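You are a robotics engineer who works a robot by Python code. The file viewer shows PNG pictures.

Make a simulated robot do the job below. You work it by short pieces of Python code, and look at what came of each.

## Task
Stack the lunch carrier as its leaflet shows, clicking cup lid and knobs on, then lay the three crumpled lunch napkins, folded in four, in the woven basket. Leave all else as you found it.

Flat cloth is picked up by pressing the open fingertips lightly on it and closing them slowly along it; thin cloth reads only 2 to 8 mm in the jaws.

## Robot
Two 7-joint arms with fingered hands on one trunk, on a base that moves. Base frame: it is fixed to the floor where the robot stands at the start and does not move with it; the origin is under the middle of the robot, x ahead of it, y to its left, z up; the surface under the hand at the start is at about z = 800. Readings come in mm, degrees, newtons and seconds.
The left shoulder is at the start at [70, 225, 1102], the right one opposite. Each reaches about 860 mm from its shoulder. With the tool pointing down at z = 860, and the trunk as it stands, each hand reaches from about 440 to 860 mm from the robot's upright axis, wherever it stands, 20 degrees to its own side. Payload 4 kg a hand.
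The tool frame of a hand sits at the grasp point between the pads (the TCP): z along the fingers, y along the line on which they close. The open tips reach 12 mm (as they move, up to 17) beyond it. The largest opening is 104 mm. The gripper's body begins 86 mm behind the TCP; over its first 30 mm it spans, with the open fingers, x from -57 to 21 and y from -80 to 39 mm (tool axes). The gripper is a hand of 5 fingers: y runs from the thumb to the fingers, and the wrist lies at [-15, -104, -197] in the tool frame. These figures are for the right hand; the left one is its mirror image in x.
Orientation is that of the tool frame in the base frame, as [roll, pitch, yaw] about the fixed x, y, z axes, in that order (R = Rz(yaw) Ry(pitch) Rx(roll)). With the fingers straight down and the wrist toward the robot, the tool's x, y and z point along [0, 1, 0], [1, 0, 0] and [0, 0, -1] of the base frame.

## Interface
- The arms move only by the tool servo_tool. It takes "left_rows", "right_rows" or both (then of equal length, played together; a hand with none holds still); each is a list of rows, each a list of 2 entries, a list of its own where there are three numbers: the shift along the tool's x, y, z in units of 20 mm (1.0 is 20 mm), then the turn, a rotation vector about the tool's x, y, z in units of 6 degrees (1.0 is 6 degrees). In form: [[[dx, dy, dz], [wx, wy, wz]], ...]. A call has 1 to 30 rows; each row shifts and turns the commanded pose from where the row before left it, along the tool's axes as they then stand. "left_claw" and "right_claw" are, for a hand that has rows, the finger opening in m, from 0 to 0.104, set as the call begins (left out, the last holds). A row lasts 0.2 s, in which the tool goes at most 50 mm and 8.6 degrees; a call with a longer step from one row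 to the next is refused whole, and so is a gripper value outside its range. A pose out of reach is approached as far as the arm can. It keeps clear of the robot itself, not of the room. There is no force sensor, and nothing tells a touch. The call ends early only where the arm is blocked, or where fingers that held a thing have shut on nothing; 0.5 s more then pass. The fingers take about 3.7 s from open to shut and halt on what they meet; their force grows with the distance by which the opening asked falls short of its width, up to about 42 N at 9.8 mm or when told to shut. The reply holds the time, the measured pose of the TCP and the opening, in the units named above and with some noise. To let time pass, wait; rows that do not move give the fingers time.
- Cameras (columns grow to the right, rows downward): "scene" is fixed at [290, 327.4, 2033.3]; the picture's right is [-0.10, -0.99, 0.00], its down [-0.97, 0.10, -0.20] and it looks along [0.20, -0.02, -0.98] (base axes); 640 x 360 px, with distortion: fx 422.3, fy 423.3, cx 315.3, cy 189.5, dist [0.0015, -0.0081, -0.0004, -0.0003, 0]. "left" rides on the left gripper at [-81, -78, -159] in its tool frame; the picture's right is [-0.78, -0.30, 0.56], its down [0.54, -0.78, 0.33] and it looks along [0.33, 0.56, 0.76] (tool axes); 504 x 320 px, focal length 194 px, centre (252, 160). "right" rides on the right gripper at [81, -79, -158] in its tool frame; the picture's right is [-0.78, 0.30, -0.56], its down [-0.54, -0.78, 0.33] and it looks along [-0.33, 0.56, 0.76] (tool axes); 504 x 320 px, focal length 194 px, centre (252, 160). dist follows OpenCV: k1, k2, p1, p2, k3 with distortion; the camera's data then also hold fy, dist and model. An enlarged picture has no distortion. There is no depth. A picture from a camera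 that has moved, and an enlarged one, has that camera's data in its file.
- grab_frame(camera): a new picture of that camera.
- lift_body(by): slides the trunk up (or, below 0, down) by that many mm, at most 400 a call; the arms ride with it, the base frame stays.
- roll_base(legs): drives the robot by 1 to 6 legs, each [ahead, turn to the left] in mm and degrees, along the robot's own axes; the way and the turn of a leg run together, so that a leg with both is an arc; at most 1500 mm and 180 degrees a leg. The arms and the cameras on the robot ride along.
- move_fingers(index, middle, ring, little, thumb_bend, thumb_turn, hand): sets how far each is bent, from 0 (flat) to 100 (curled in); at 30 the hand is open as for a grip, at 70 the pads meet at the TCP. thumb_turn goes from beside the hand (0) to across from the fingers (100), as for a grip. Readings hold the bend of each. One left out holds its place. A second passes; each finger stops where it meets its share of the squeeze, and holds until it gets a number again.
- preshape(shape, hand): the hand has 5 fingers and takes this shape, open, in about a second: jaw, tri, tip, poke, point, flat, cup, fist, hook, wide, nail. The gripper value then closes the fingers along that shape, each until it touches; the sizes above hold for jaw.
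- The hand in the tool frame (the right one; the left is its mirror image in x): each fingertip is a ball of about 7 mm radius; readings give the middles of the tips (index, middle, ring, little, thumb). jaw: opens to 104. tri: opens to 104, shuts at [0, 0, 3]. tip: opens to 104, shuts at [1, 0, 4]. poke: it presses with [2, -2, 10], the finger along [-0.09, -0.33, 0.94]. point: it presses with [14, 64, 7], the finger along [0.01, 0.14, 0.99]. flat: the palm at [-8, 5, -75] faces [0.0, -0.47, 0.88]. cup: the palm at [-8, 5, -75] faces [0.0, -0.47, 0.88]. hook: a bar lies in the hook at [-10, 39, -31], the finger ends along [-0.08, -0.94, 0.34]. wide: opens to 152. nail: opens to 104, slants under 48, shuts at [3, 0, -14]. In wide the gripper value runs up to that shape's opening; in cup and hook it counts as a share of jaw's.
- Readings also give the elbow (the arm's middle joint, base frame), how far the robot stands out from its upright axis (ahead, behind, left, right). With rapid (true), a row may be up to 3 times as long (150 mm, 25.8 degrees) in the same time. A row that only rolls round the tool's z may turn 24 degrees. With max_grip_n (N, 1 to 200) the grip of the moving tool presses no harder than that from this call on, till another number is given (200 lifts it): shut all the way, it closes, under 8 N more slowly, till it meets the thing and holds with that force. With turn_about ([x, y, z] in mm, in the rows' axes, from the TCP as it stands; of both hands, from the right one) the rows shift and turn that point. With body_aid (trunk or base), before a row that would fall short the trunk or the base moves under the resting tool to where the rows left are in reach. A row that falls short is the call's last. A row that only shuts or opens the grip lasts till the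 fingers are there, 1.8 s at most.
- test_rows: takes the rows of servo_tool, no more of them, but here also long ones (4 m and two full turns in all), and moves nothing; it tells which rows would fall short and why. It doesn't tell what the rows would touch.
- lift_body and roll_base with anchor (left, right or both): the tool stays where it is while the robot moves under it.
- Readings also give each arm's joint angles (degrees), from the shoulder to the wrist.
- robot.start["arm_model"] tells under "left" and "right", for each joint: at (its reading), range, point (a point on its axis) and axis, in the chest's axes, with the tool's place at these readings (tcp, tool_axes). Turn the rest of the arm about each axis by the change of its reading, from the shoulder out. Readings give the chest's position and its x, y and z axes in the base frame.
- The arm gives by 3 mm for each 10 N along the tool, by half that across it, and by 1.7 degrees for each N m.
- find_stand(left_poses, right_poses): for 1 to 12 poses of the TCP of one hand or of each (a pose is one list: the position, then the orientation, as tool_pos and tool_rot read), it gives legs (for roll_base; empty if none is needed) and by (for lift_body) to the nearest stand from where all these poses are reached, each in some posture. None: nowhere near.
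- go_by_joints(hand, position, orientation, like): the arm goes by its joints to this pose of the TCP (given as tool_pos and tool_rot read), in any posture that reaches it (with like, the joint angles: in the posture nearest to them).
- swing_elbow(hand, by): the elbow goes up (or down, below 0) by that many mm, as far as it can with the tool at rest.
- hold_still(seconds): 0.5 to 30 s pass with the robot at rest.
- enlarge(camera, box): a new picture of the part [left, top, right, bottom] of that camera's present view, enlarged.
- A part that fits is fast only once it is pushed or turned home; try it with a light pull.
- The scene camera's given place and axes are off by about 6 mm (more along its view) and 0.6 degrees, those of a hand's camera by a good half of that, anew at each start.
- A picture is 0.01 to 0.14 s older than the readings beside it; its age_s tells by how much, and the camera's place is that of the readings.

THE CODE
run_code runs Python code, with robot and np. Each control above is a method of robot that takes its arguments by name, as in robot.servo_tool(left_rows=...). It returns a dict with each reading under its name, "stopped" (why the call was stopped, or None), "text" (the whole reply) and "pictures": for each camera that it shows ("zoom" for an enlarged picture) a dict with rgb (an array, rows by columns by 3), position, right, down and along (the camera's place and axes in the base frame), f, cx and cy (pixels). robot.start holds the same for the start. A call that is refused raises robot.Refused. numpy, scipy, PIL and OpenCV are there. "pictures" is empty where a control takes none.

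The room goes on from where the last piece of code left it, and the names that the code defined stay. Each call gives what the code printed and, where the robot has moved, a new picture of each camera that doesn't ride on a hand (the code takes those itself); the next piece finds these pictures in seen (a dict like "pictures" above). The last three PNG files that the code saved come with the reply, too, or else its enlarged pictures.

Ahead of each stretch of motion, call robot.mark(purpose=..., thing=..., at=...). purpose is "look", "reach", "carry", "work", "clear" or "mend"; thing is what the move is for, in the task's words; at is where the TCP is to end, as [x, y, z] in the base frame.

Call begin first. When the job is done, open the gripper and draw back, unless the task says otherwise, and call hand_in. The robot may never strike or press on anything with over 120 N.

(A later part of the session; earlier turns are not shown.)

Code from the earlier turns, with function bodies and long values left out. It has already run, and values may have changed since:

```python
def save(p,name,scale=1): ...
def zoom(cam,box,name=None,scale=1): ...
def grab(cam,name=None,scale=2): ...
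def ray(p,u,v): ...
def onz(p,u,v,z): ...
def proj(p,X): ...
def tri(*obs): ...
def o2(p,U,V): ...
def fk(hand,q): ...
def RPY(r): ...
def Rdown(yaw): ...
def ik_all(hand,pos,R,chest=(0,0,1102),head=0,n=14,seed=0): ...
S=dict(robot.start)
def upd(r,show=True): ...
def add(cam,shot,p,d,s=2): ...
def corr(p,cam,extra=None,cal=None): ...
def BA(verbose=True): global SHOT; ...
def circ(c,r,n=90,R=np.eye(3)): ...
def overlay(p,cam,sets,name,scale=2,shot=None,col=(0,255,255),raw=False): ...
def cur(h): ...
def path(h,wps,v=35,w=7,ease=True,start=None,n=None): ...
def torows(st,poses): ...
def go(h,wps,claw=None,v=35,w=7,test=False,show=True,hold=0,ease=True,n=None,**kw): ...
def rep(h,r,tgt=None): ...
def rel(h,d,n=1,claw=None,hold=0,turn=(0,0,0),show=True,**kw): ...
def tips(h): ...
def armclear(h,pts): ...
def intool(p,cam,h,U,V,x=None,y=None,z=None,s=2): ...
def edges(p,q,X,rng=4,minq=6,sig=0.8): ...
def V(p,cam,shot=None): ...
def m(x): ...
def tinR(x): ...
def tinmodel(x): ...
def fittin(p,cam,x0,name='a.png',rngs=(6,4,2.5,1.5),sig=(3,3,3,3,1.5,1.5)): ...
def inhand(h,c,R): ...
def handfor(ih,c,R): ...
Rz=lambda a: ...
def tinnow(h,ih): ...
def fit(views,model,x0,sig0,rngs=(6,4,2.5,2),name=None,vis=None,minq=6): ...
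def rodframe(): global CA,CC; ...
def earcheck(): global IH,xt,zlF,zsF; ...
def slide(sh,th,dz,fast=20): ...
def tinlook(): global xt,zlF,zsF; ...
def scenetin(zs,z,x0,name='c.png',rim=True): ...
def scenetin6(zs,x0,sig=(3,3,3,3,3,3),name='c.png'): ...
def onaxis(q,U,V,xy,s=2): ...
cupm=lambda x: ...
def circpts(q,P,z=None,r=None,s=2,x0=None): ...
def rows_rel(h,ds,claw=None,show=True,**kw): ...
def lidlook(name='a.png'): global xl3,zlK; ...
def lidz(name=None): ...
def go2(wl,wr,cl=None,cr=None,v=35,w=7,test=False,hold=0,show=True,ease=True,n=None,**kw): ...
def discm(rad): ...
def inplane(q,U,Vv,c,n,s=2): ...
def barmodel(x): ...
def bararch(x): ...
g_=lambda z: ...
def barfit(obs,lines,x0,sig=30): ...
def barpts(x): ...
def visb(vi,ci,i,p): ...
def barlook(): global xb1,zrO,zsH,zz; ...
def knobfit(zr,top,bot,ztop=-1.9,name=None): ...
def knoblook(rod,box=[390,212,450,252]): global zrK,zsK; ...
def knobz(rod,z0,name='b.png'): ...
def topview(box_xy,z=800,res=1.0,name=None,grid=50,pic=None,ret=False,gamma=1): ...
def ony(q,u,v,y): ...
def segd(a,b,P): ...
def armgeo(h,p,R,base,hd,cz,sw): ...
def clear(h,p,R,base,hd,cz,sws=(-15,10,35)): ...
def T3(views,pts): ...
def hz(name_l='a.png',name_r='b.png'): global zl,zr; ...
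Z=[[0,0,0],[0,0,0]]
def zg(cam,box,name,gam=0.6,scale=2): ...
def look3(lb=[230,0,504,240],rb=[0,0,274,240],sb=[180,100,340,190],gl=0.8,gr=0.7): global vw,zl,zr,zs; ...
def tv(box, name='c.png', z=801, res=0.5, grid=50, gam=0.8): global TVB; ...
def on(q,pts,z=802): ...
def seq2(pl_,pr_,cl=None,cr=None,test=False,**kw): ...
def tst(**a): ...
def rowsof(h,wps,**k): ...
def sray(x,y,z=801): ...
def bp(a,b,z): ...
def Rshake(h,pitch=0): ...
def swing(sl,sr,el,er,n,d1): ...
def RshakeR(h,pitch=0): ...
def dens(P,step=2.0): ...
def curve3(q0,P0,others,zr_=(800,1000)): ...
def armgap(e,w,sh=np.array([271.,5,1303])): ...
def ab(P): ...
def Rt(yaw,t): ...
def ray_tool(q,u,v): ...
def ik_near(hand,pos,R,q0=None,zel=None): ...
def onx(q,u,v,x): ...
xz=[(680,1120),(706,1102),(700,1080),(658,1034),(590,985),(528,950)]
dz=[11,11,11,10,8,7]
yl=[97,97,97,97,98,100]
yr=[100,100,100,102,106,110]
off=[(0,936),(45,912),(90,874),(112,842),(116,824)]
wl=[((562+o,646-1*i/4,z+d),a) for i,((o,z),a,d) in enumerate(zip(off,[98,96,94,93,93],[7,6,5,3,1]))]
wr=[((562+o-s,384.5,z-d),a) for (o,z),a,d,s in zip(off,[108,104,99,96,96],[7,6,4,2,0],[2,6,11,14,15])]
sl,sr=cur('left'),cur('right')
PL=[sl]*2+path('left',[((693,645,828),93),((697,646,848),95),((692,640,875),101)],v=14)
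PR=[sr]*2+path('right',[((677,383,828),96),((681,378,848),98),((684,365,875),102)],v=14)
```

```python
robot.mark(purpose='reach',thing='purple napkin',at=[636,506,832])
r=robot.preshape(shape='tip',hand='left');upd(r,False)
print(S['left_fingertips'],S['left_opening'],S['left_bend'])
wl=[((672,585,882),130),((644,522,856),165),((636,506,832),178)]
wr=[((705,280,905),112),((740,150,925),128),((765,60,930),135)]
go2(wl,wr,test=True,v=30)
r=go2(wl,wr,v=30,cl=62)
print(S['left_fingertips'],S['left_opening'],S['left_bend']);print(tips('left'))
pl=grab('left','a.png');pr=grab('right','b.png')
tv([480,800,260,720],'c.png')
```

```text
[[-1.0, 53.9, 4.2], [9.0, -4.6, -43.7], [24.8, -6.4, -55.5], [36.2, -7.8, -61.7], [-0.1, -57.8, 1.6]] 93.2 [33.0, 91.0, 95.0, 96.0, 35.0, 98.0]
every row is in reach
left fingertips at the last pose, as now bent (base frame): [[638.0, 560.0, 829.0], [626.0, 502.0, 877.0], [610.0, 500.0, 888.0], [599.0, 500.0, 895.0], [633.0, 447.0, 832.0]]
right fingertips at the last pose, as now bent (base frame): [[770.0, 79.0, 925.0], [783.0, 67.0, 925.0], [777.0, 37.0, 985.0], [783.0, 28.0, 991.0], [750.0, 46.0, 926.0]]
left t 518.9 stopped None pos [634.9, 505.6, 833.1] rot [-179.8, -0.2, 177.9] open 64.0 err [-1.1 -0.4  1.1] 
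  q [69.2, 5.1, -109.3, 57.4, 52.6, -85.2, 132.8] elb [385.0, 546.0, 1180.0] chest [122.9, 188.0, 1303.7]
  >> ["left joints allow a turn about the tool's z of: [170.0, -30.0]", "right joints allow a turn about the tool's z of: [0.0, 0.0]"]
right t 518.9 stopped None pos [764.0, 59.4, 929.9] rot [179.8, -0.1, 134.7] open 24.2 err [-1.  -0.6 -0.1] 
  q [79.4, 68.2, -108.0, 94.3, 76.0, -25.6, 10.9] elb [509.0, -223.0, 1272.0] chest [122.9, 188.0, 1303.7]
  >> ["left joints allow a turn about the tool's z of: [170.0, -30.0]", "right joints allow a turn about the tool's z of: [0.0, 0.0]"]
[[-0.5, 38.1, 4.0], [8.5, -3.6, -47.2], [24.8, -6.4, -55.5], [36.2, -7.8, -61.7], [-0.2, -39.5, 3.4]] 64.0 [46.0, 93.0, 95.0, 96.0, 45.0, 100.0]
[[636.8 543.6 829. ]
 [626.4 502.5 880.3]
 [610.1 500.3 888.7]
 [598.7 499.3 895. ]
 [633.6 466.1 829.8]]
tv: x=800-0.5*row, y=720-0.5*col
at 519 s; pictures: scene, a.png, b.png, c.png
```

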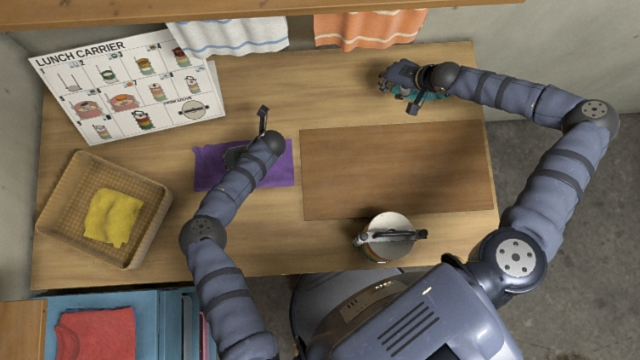

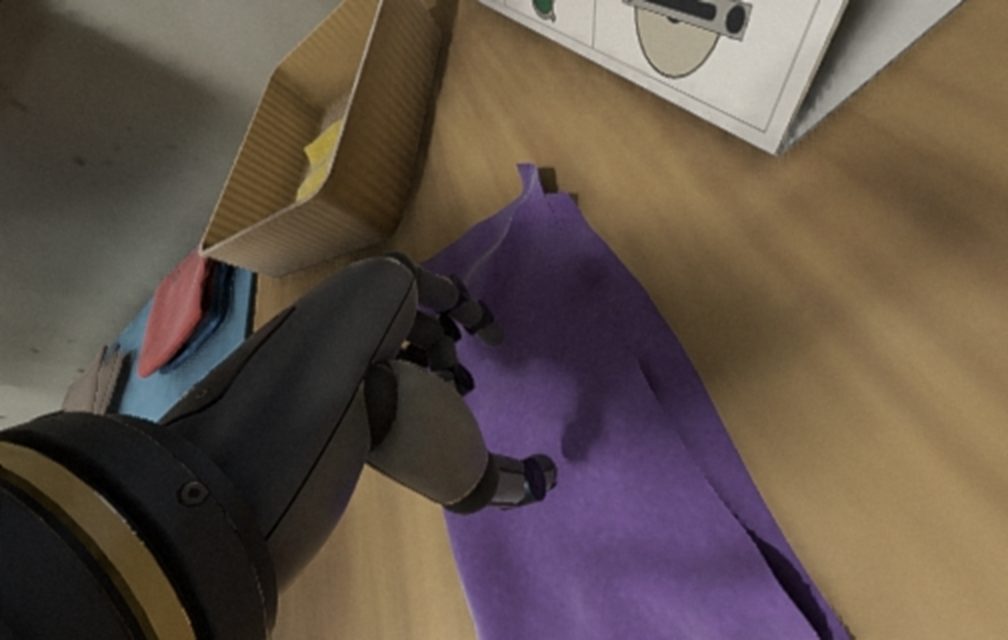

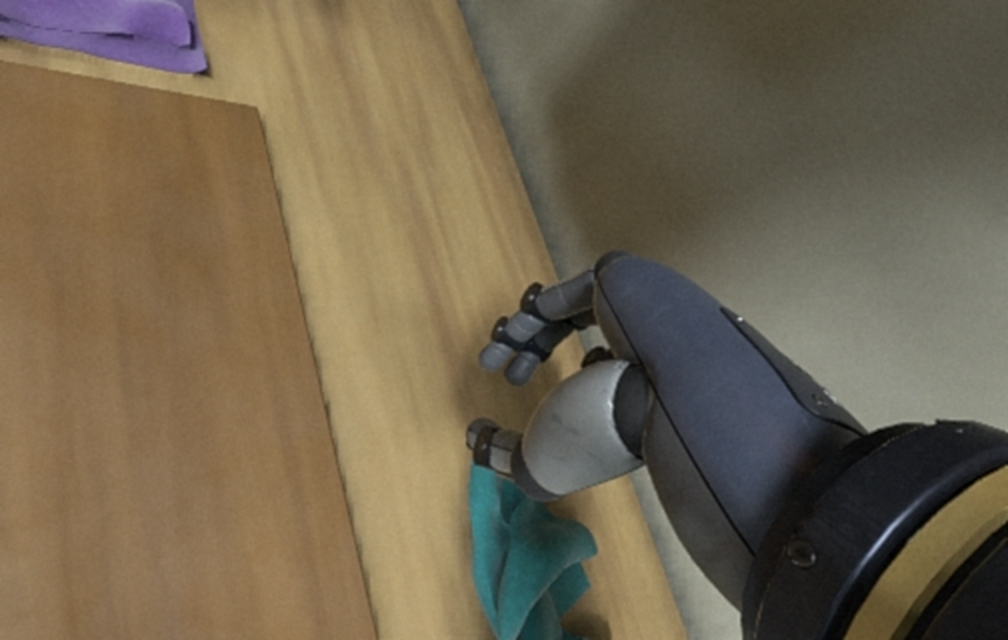

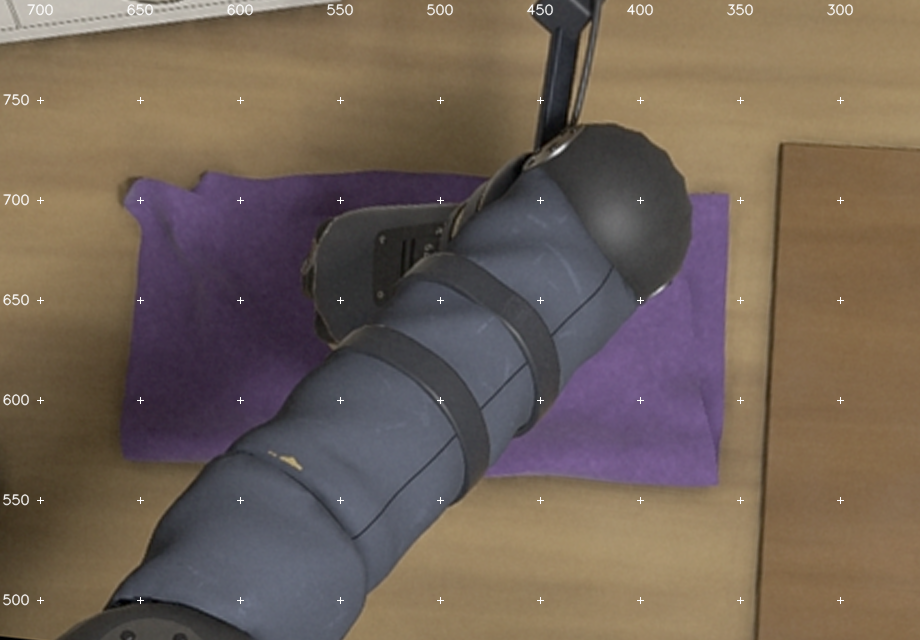

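```python
robot.mark(purpose='reach',thing='purple napkin',at=[637,507,810])
r=go('left',[((637,507,810),178)],v=9)
print(S['left_fingertips'])
r=robot.servo_tool(left_rows=[Z]*7,left_claw=0.0,max_grip_n=16);upd(r)
print(S['left_fingertips'])
robot.mark(purpose='work',thing='purple napkin',at=[637,509,880])
r=go('left',[((637,509,880),178)],v=18)
pl=grab('left','a.png')
zl=zg('left',[220,130,400,300],'b.png',0.5)
tv([480,800,300,720],'c.png')
```

```text
left t 520.4 stopped None pos [637.1, 507.3, 812.5] rot [-180.0, -0.1, 177.8] open 63.6 err [0.1 0.3 2.5] 
  q [66.6, 3.1, -109.4, 51.9, 51.4, -82.5, 131.4] elb [385.0, 533.0, 1167.0] chest [122.1, 187.6, 1303.8]
  >> ["left joints allow a turn about the tool's z of: [170.0, -30.0]"]
[[-0.5, 38.1, 4.0], [8.5, -3.6, -47.2], [24.8, -6.4, -55.5], [36.0, -7.0, -61.3], [-0.2, -39.5, 3.4]]
stopped None t 525.5
left [637.1, 505.9, 811.5] [-179.8, 0.0, 177.7] open 2.0 q [66.6, 3.1, -109.4, 52.1, 51.3, -82.4, 131.5] elb [384.0, 534.0, 1166.0]
right [763.4, 59.6, 929.8] [179.8, -0.1, 134.7] open 24.2 q [79.3, 68.1, -108.0, 94.3, 75.8, -25.7, 11.1] elb [509.0, -222.0, 1272.0]
[[-3.7, -6.3, -0.5], [8.8, -2.4, -58.6], [24.7, -4.5, -64.5], [36.7, -5.1, -70.8], [0.4, -21.2, 2.1]]
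left t 527.0 stopped None pos [637.1, 510.3, 878.5] rot [180.0, 0.0, 178.2] open 1.6 err [ 0.1  1.3 -1.5] 
  q [73.8, 8.3, -107.3, 64.6, 54.3, -90.0, 133.1] elb [386.0, 566.0, 1205.0] chest [122.8, 188.2, 1302.8]
  >> ["left joints allow a turn about the tool's z of: [110.0, -50.0]"]
tv: x=800-0.5*row, y=720-0.5*col
at 527 s; pictures: scene, a.png, b.png, c.png
```

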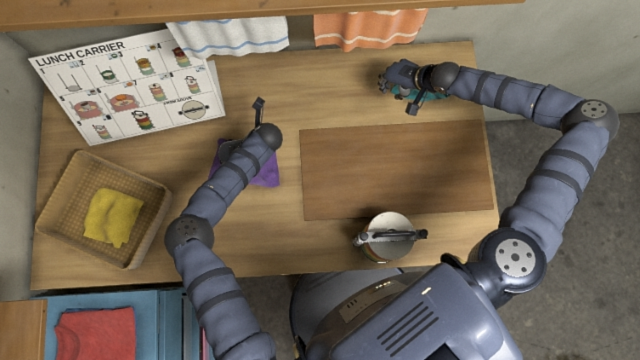

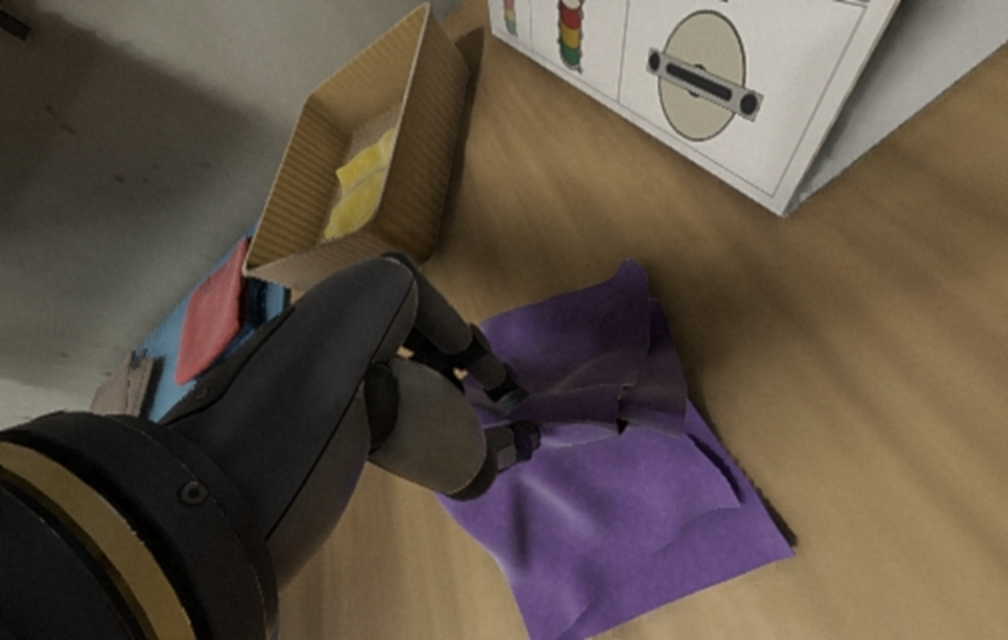

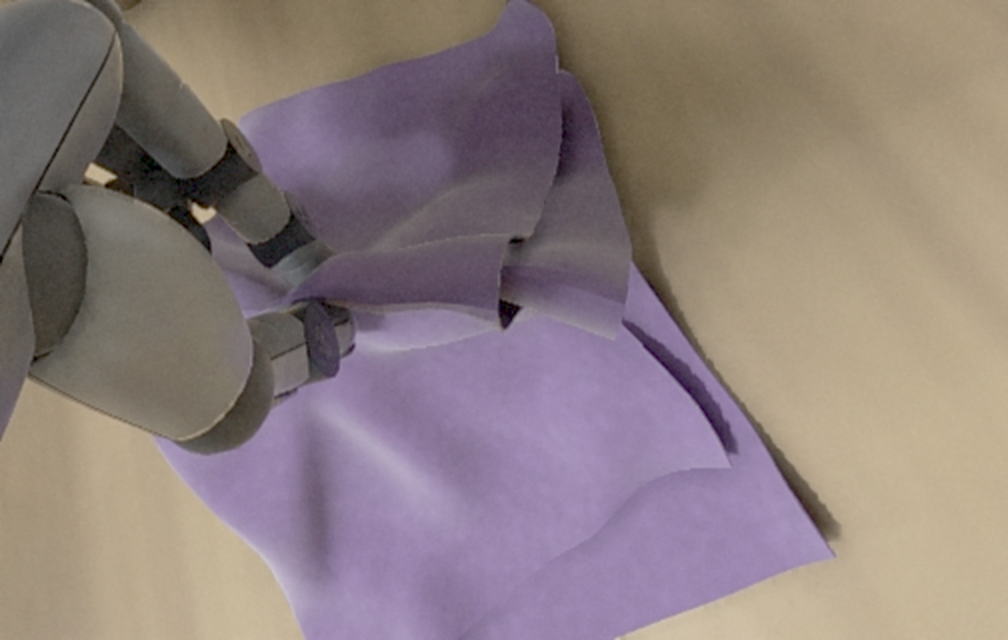

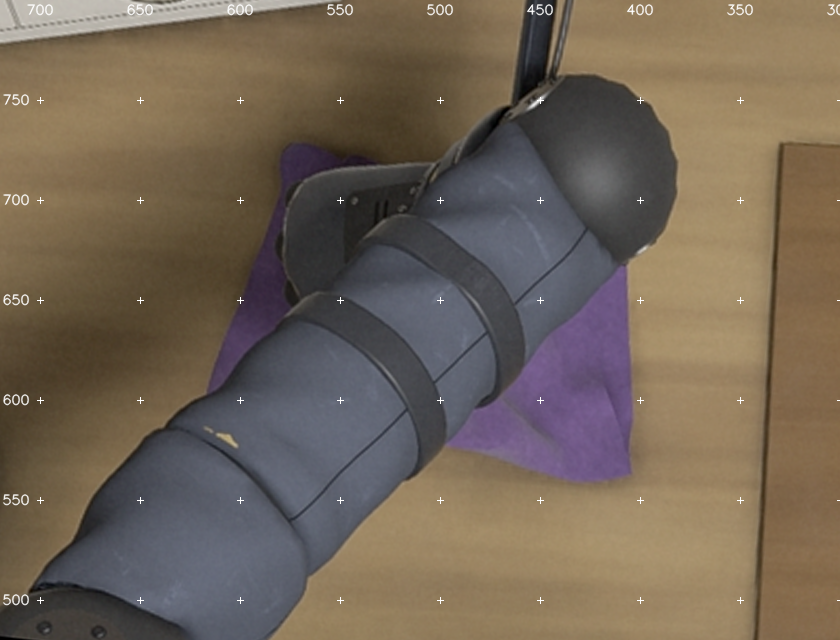

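```python
W=[((632,530,925),176),((622,562,958),173),((612,592,975),170)]
robot.mark(purpose='carry',thing='purple napkin',at=[612,592,975])
r=go('left',W,v=20,hold=1)
pl=grab('left','a.png')
zl=zg('left',[200,130,400,290],'b.png',0.5)
zs=zg('scene',[165,110,275,200],'c.png',0.7)
print(S['left_fingertips'])
```

```text
left t 529.4 stopped None pos [611.2, 592.3, 975.3] rot [179.9, -0.2, 170.3] open 1.6 err [-0.8  0.3  0.3] 
  q [84.7, 26.9, -105.6, 85.5, 54.6, -91.4, 123.3] elb [336.0, 657.0, 1271.0] chest [123.0, 188.2, 1304.0]
  >> ["left joints allow a turn about the tool's z of: [90.0, -90.0]"]
[[-3.0, -7.1, 0.0], [8.8, -2.4, -58.6], [24.7, -3.9, -66.2], [36.0, -6.6, -70.3], [0.2, -19.5, 1.3]]
at 530 s; pictures: scene, a.png, b.png, c.png
```

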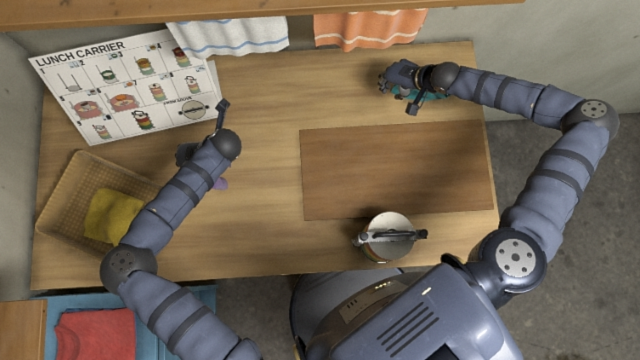

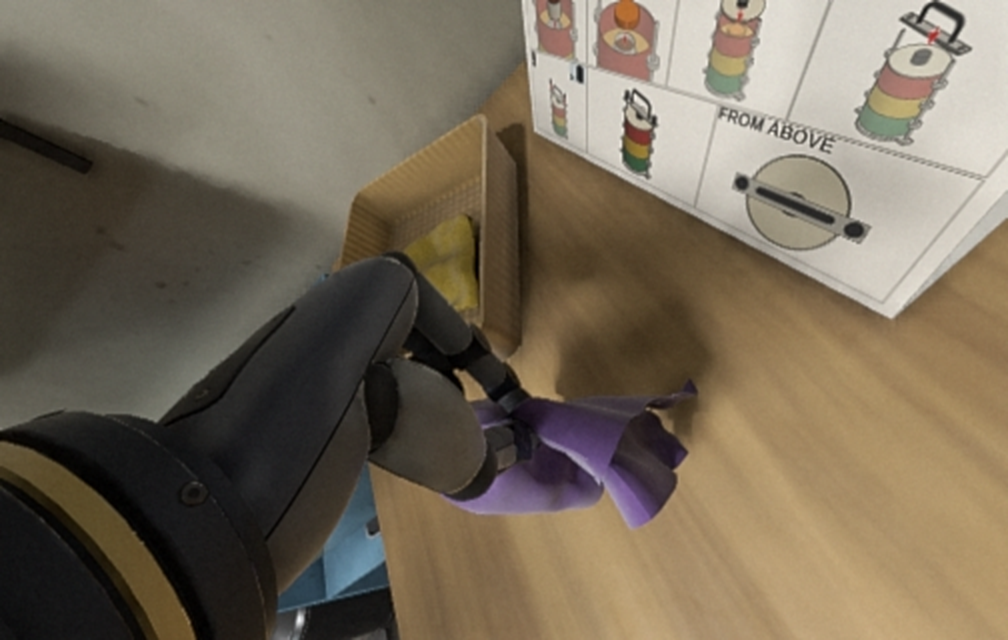

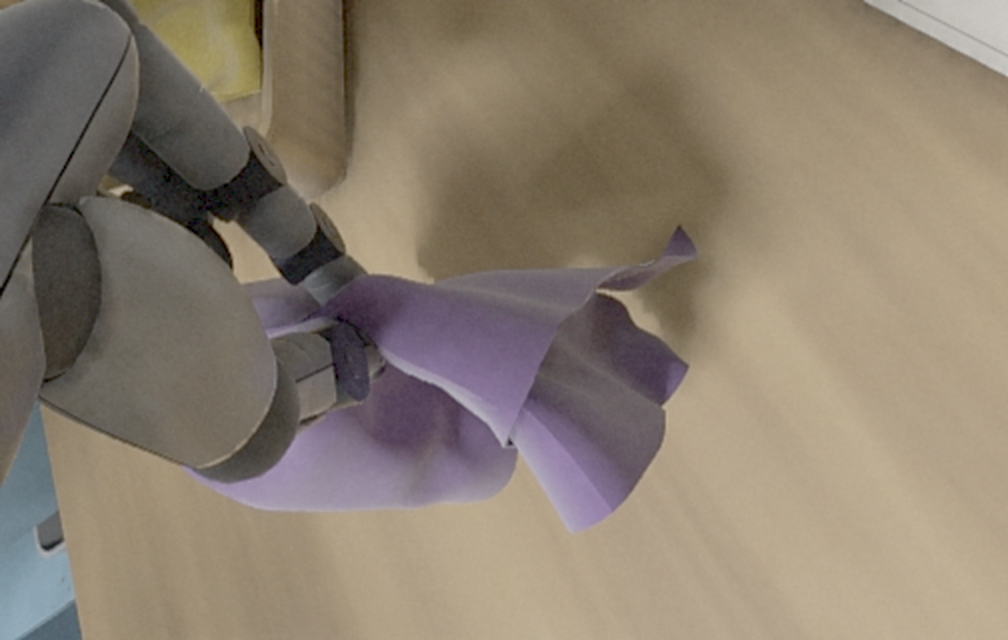

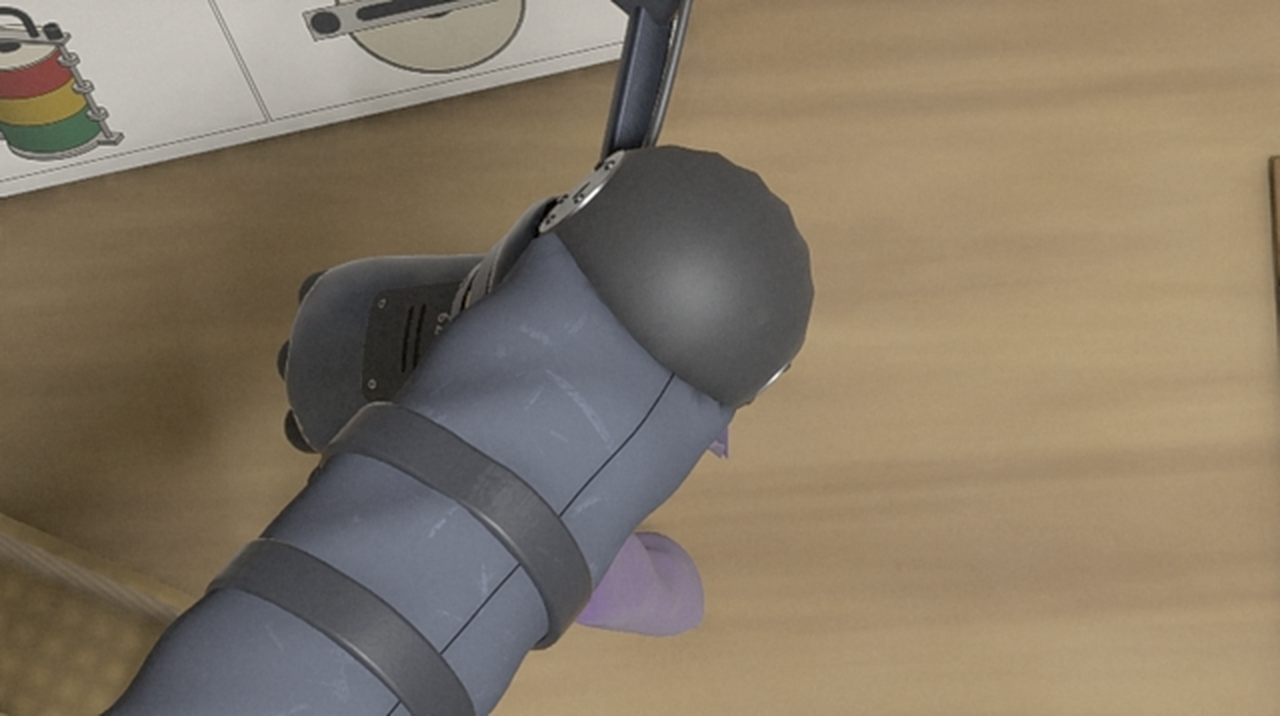

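```python
q=corr(zl,'left');p0,R0=cur('left')
A0=np.array([-1.5,-13,-22])  # top of the loop
def at_dist(u,v,L,A=A0):
    o,d=ray_tool(q,u,v);d=d/np.linalg.norm(d);b=d@(o-A);c=(o-A)@(o-A)-L*L
    D=b*b-c
    if D<0: return ('none',np.round(o-b*d))
    return [np.round(o+d*(-b+s*np.sqrt(D))) for s in(-1,1)]
for nm,u,v,L in [('outer tip',510,445,56),('outer edge',555,330,58),('inner tip',575,530,78),('K4',680,228,155),('Kx',688,368,160),('foldside1',500,490,160),('foldside2',260,510,100),('foldside3',190,470,80)]:
    print(nm,at_dist(u,v,L))
qs=corr(zs,'scene')
for a,b in [((575,530),(727,457)),((510,445),(727,457)),((260,510),(690,630)),((480,500),(690,630)),((330,510),(680,635))]:
    X,e=T3([q,qs],[a,b]);print(X,e,np.round(R0.T@(X-p0)))
```

```text
outer tip [array([-35., -58., -22.]), array([-24., -53.,   9.])]
outer edge [array([-50., -44., -21.]), array([-43., -36.,  11.])]
inner tip [array([-46., -73., -43.]), array([-25., -71.,  24.])]
K4 [array([ -81.,  -72., -141.]), array([-72.,   0., 115.])]
Kx [array([ -81.,  -76., -146.]), array([-50., -37., 129.])]
foldside1 [array([ -78.,  -76., -148.]), array([ 28., -48., 131.])]
foldside2 [array([-38., -66., -99.]), array([ 68., -37.,  46.])]
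foldside3 [array([-21., -56., -86.]), array([ 67., -25.,  18.])]
[606.7 525.6 896. ] [2.74, 2.74] [ -7. -67.  79.]
[605.8 537.9 901.4] [10.35, 10.35] [ -4. -55.  74.]
[540.6 552.1 933.2] [13.64, 13.64] [ 63. -52.  42.]
[561.6 555.6 830.4] [2.25, 2.25] [ 42. -45. 145.]
[544.5 555.1 903.4] [7.42, 7.42] [ 59. -48.  72.]
at 530 s; pictures: none, as the robot has not moved
```

```python
W=[((566,668,992),178),(bp(-138,-10,988),183),(bp(-88,4,948),185),(bp(-50,8,898),185)]
go('left',W,test=True,v=22)
robot.mark(purpose='carry',thing='purple napkin',at=[float(v) for v in bp(-50,8,898)])
r=go('left',W,v=22)
pl=grab('left','a.png')
zl=zg('left',[170,150,400,320],'b.png',0.5)
zs=zg('scene',[70,160,190,270],'c.png',0.7)
```

```text
every row is in reach
left fingertips at the last pose, as now bent (base frame): [[506.0, 851.0, 898.0], [494.0, 855.0, 957.0], [478.0, 852.0, 964.0], [466.0, 849.0, 968.0], [504.0, 838.0, 896.0]]
left t 534.4 stopped None pos [502.7, 858.2, 897.5] rot [180.0, 0.2, -175.3] open 1.6 err [ 1.6  0.5 -0.5] 
  q [78.9, 48.6, -111.4, 68.5, 53.7, -67.9, 111.7] elb [228.0, 726.0, 1250.0] chest [123.0, 188.4, 1301.7]
  >> ["left joints allow a turn about the tool's z of: [60.0, -50.0]"]
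at 535 s; pictures: scene, a.png, b.png, c.png
```

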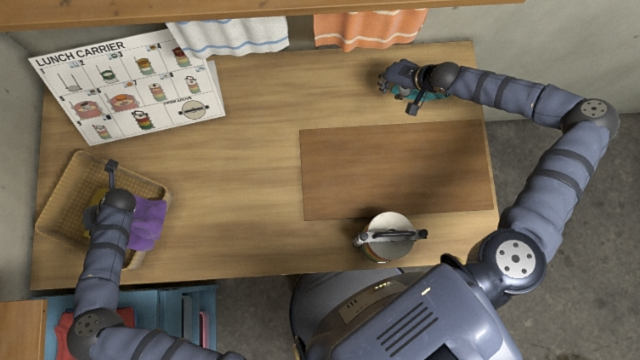

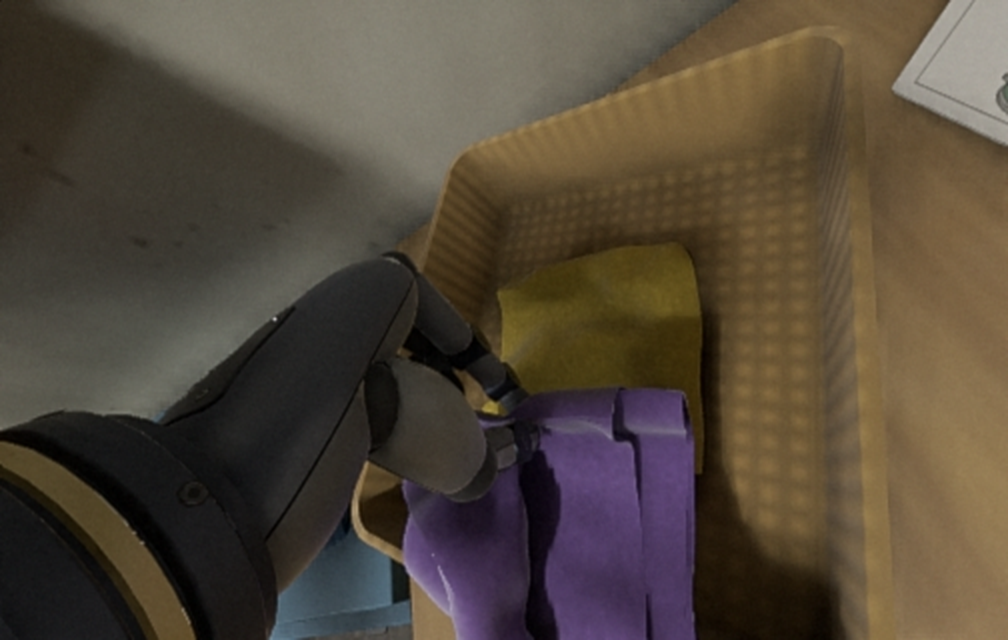

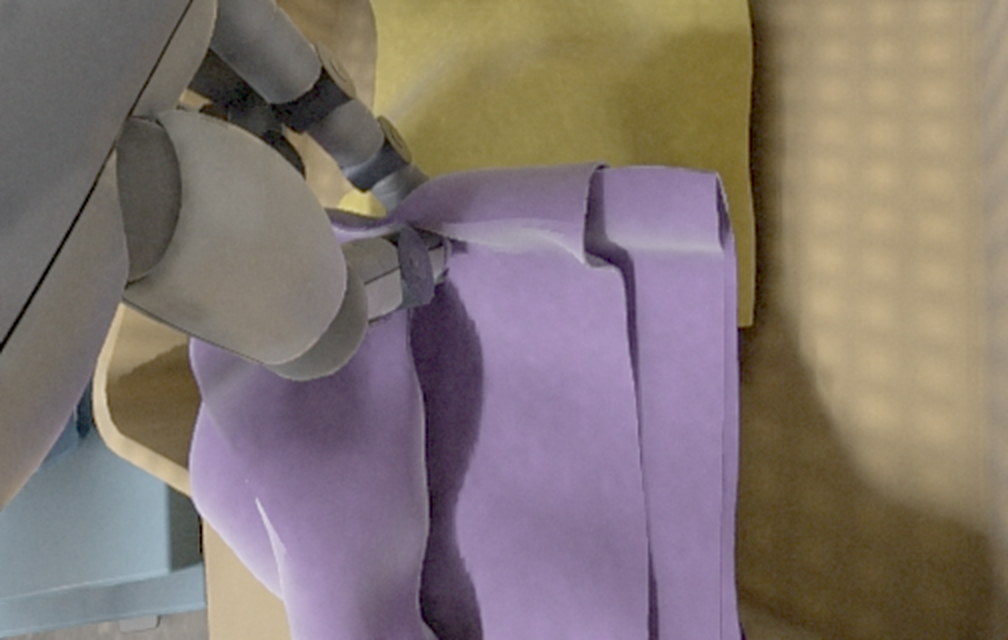

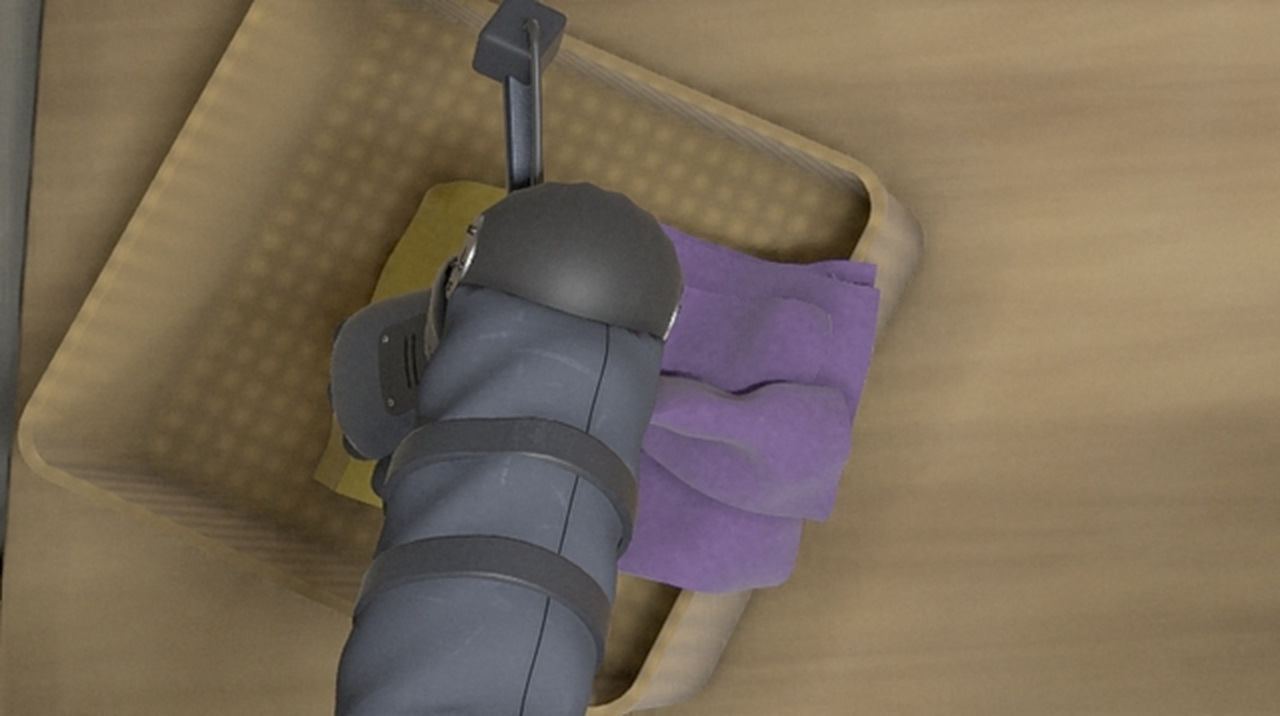

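```python
W=[(bp(-42,10,896),165),(bp(-30,14,888),142)]
go('left',W,test=True,v=14,w=6)
r=go('left',W,v=14,w=6)
pl=grab('left','a.png')
zl=zg('left',[150,170,380,320],'b.png',0.5)
zs=zg('scene',[70,160,190,270],'c.png',0.7)
```

```text
every row is in reach
left fingertips at the last pose, as now bent (base frame): [[504.0, 870.0, 888.0], [498.0, 882.0, 947.0], [484.0, 890.0, 954.0], [473.0, 896.0, 958.0], [494.0, 862.0, 886.0]]
left t 536.9 stopped None pos [505.7, 878.2, 888.5] rot [179.8, -0.1, 142.3] open 1.6 err [-0.2  0.2  0.5] 
  q [77.9, 57.6, -113.7, 70.2, 50.8, -35.6, 75.4] elb [178.0, 742.0, 1257.0] chest [122.8, 188.3, 1305.4]
  >> ["left joints allow a turn about the tool's z of: [20.0, -80.0]"]
at 537 s; pictures: scene, a.png, b.png, c.png
```

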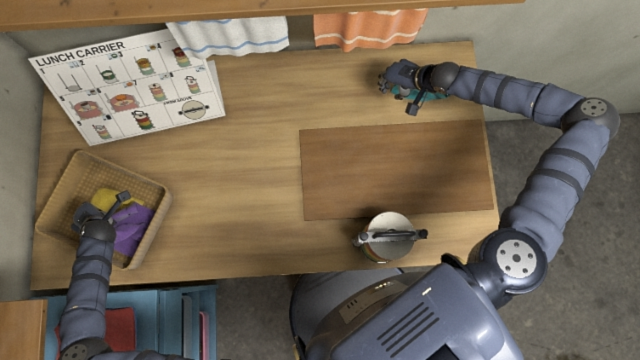

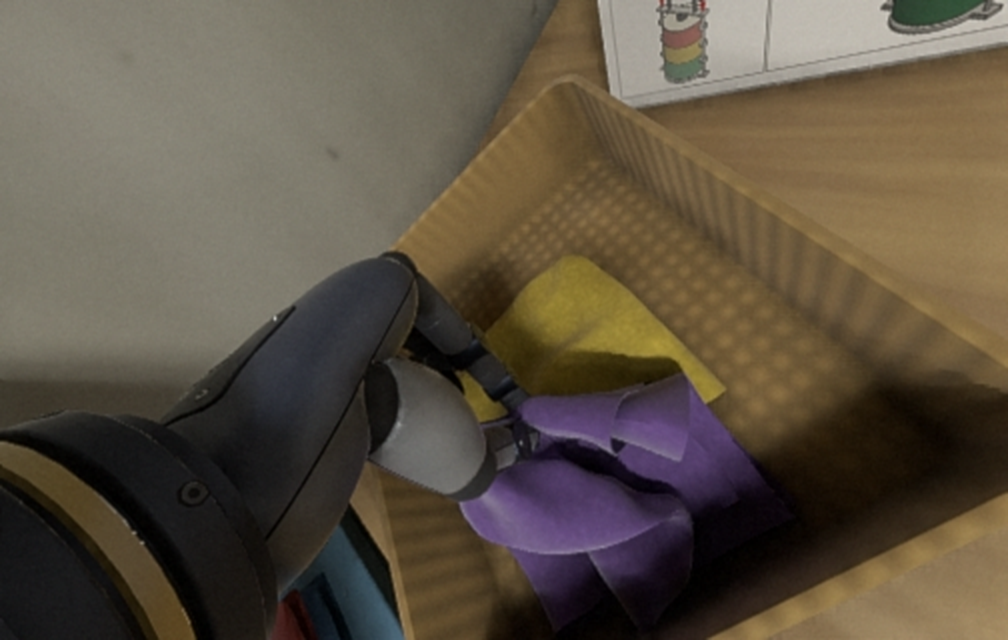

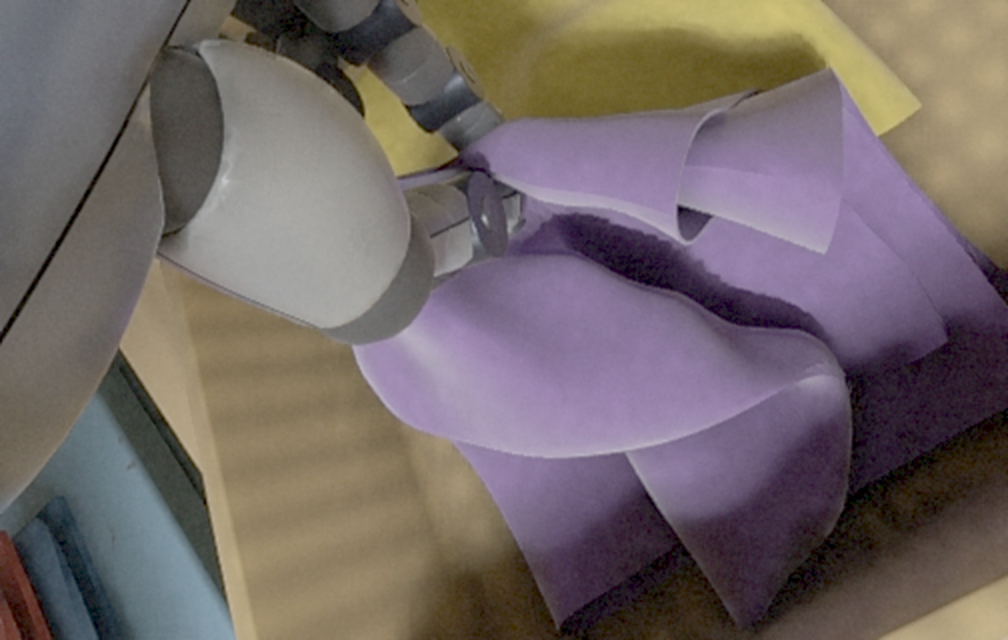

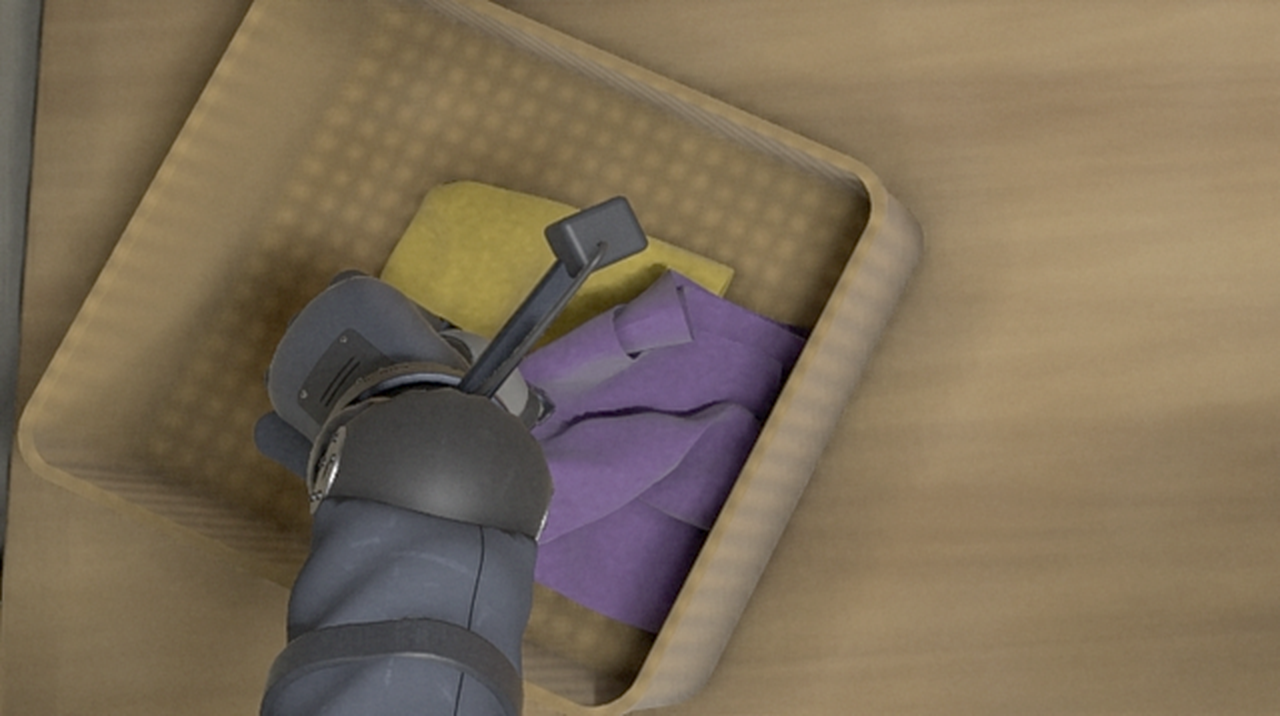

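```python
W=[(bp(-5,12,868),152),(bp(25,10,849),Rt(156,4)),(bp(46,8,841),Rt(156,8))]
go('left',W,test=True,v=16)
robot.mark(purpose='carry',thing='purple napkin',at=[float(v) for v in bp(46,8,841)])
r=go('left',W,v=16)
pl=grab('left','a.png')
zl=zg('left',[150,170,380,320],'b.png',0.5)
zs=zg('scene',[70,160,190,270],'c.png',0.7)
```

```text
every row is in reach
left fingertips at the last pose, as now bent (base frame): [[550.0, 932.0, 840.0], [537.0, 935.0, 899.0], [521.0, 938.0, 905.0], [509.0, 941.0, 909.0], [541.0, 923.0, 836.0]]
left t 538.9 stopped None pos [549.2, 939.8, 840.7] rot [172.2, -0.1, 155.8] open 1.6 err [ 0.1 -1.  -0.3] 
  q [68.1, 38.7, -113.6, 36.3, 51.9, -30.5, 85.2] elb [263.0, 693.0, 1196.0] chest [122.9, 188.3, 1304.0]
  >> ["left joints allow a turn about the tool's z of: [20.0, -20.0]"]
at 539 s; pictures: scene, a.png, b.png, c.png
```

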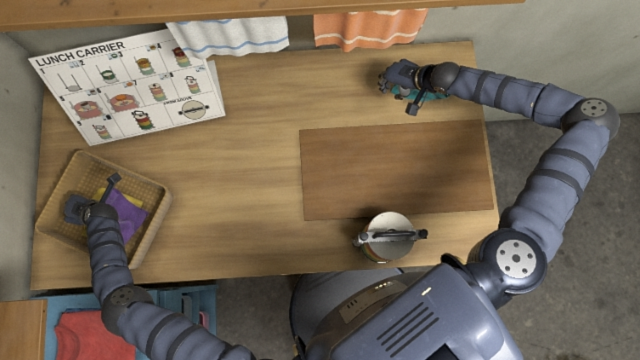

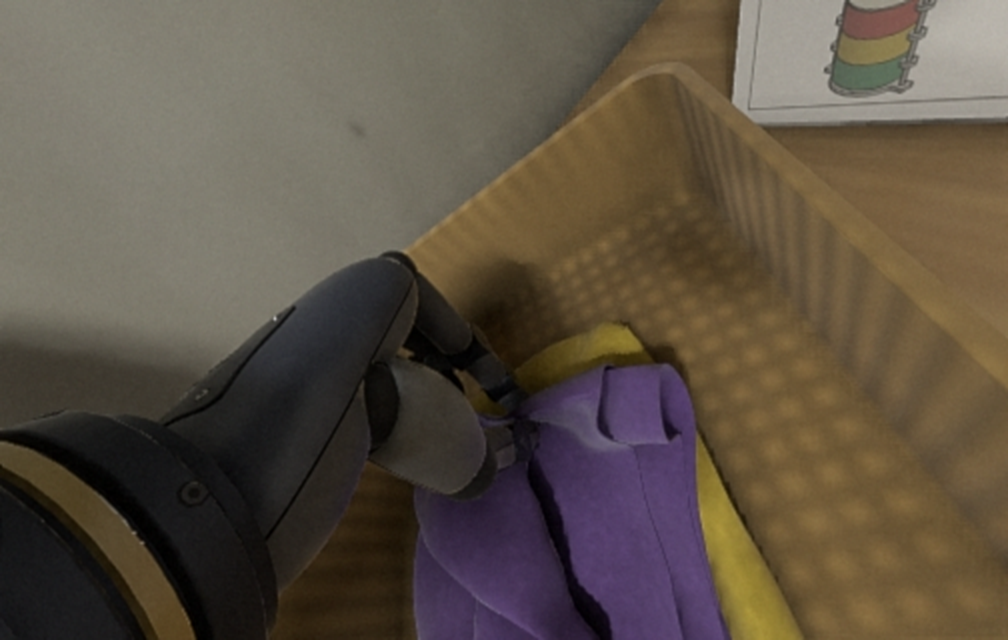

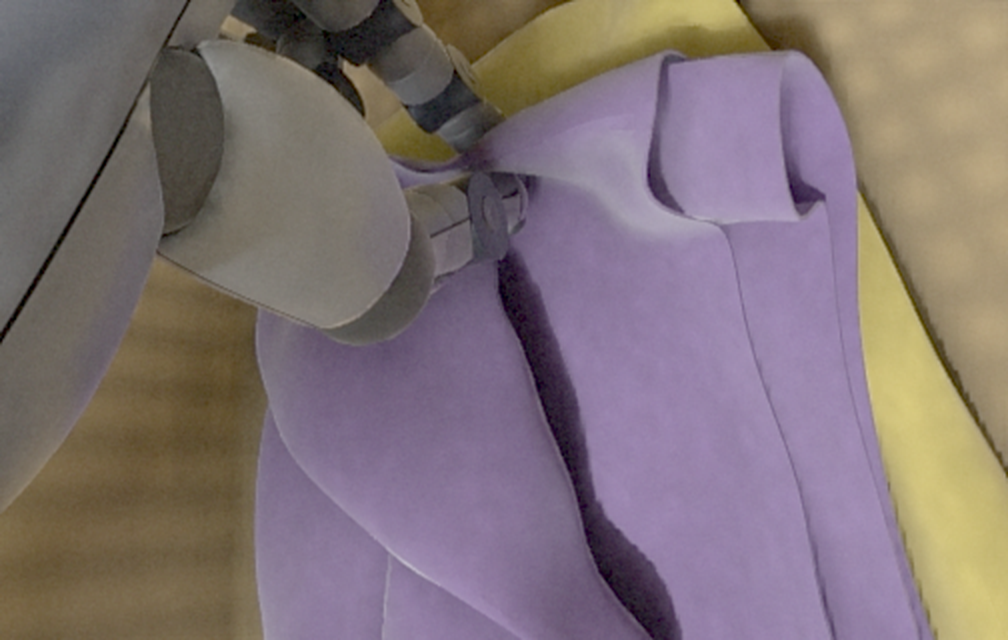

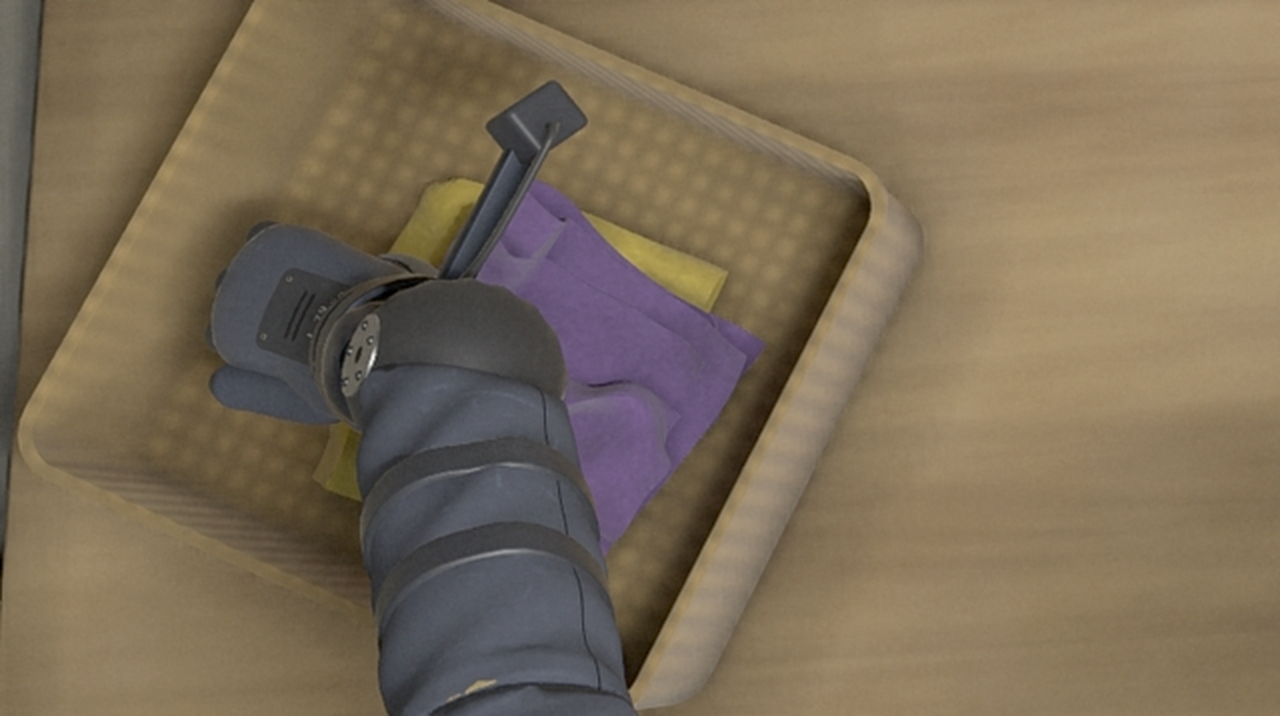

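```python
robot.mark(purpose='clear',thing='purple napkin',at=[float(v) for v in bp(-20,-60,950)])
r=robot.servo_tool(left_rows=[Z]*3,left_claw=0.028);upd(r,False)
W=[(bp(58,8,850),Rt(155,12)),(bp(64,8,872),Rt(154,12)),(bp(45,-10,915),Rt(152,6)),(bp(0,-60,950),152)]
go('left',W,test=True,v=18)
r=go('left',W,v=18)
pl=grab('left','a.png')
zl=zg('left',[130,150,400,320],'b.png',0.5)
zs=zg('scene',[60,165,170,265],'c.png',0.7)
```

```text
every row is in reach
left fingertips at the last pose, as now bent (base frame): [[595.0, 887.0, 946.0], [575.0, 868.0, 997.0], [559.0, 873.0, 1006.0], [548.0, 878.0, 1012.0], [575.0, 848.0, 947.0]]
left t 542.9 stopped None pos [585.3, 867.1, 950.5] rot [179.7, 0.0, 152.2] open 28.9 err [0.3 0.1 0.5] 
  q [84.6, 46.1, -112.0, 61.1, 59.4, -49.2, 76.7] elb [245.0, 721.0, 1273.0] chest [123.0, 188.3, 1302.8]
  >> ["left joints allow a turn about the tool's z of: [30.0, -50.0]"]
at 543 s; pictures: scene, a.png, b.png, c.png
```

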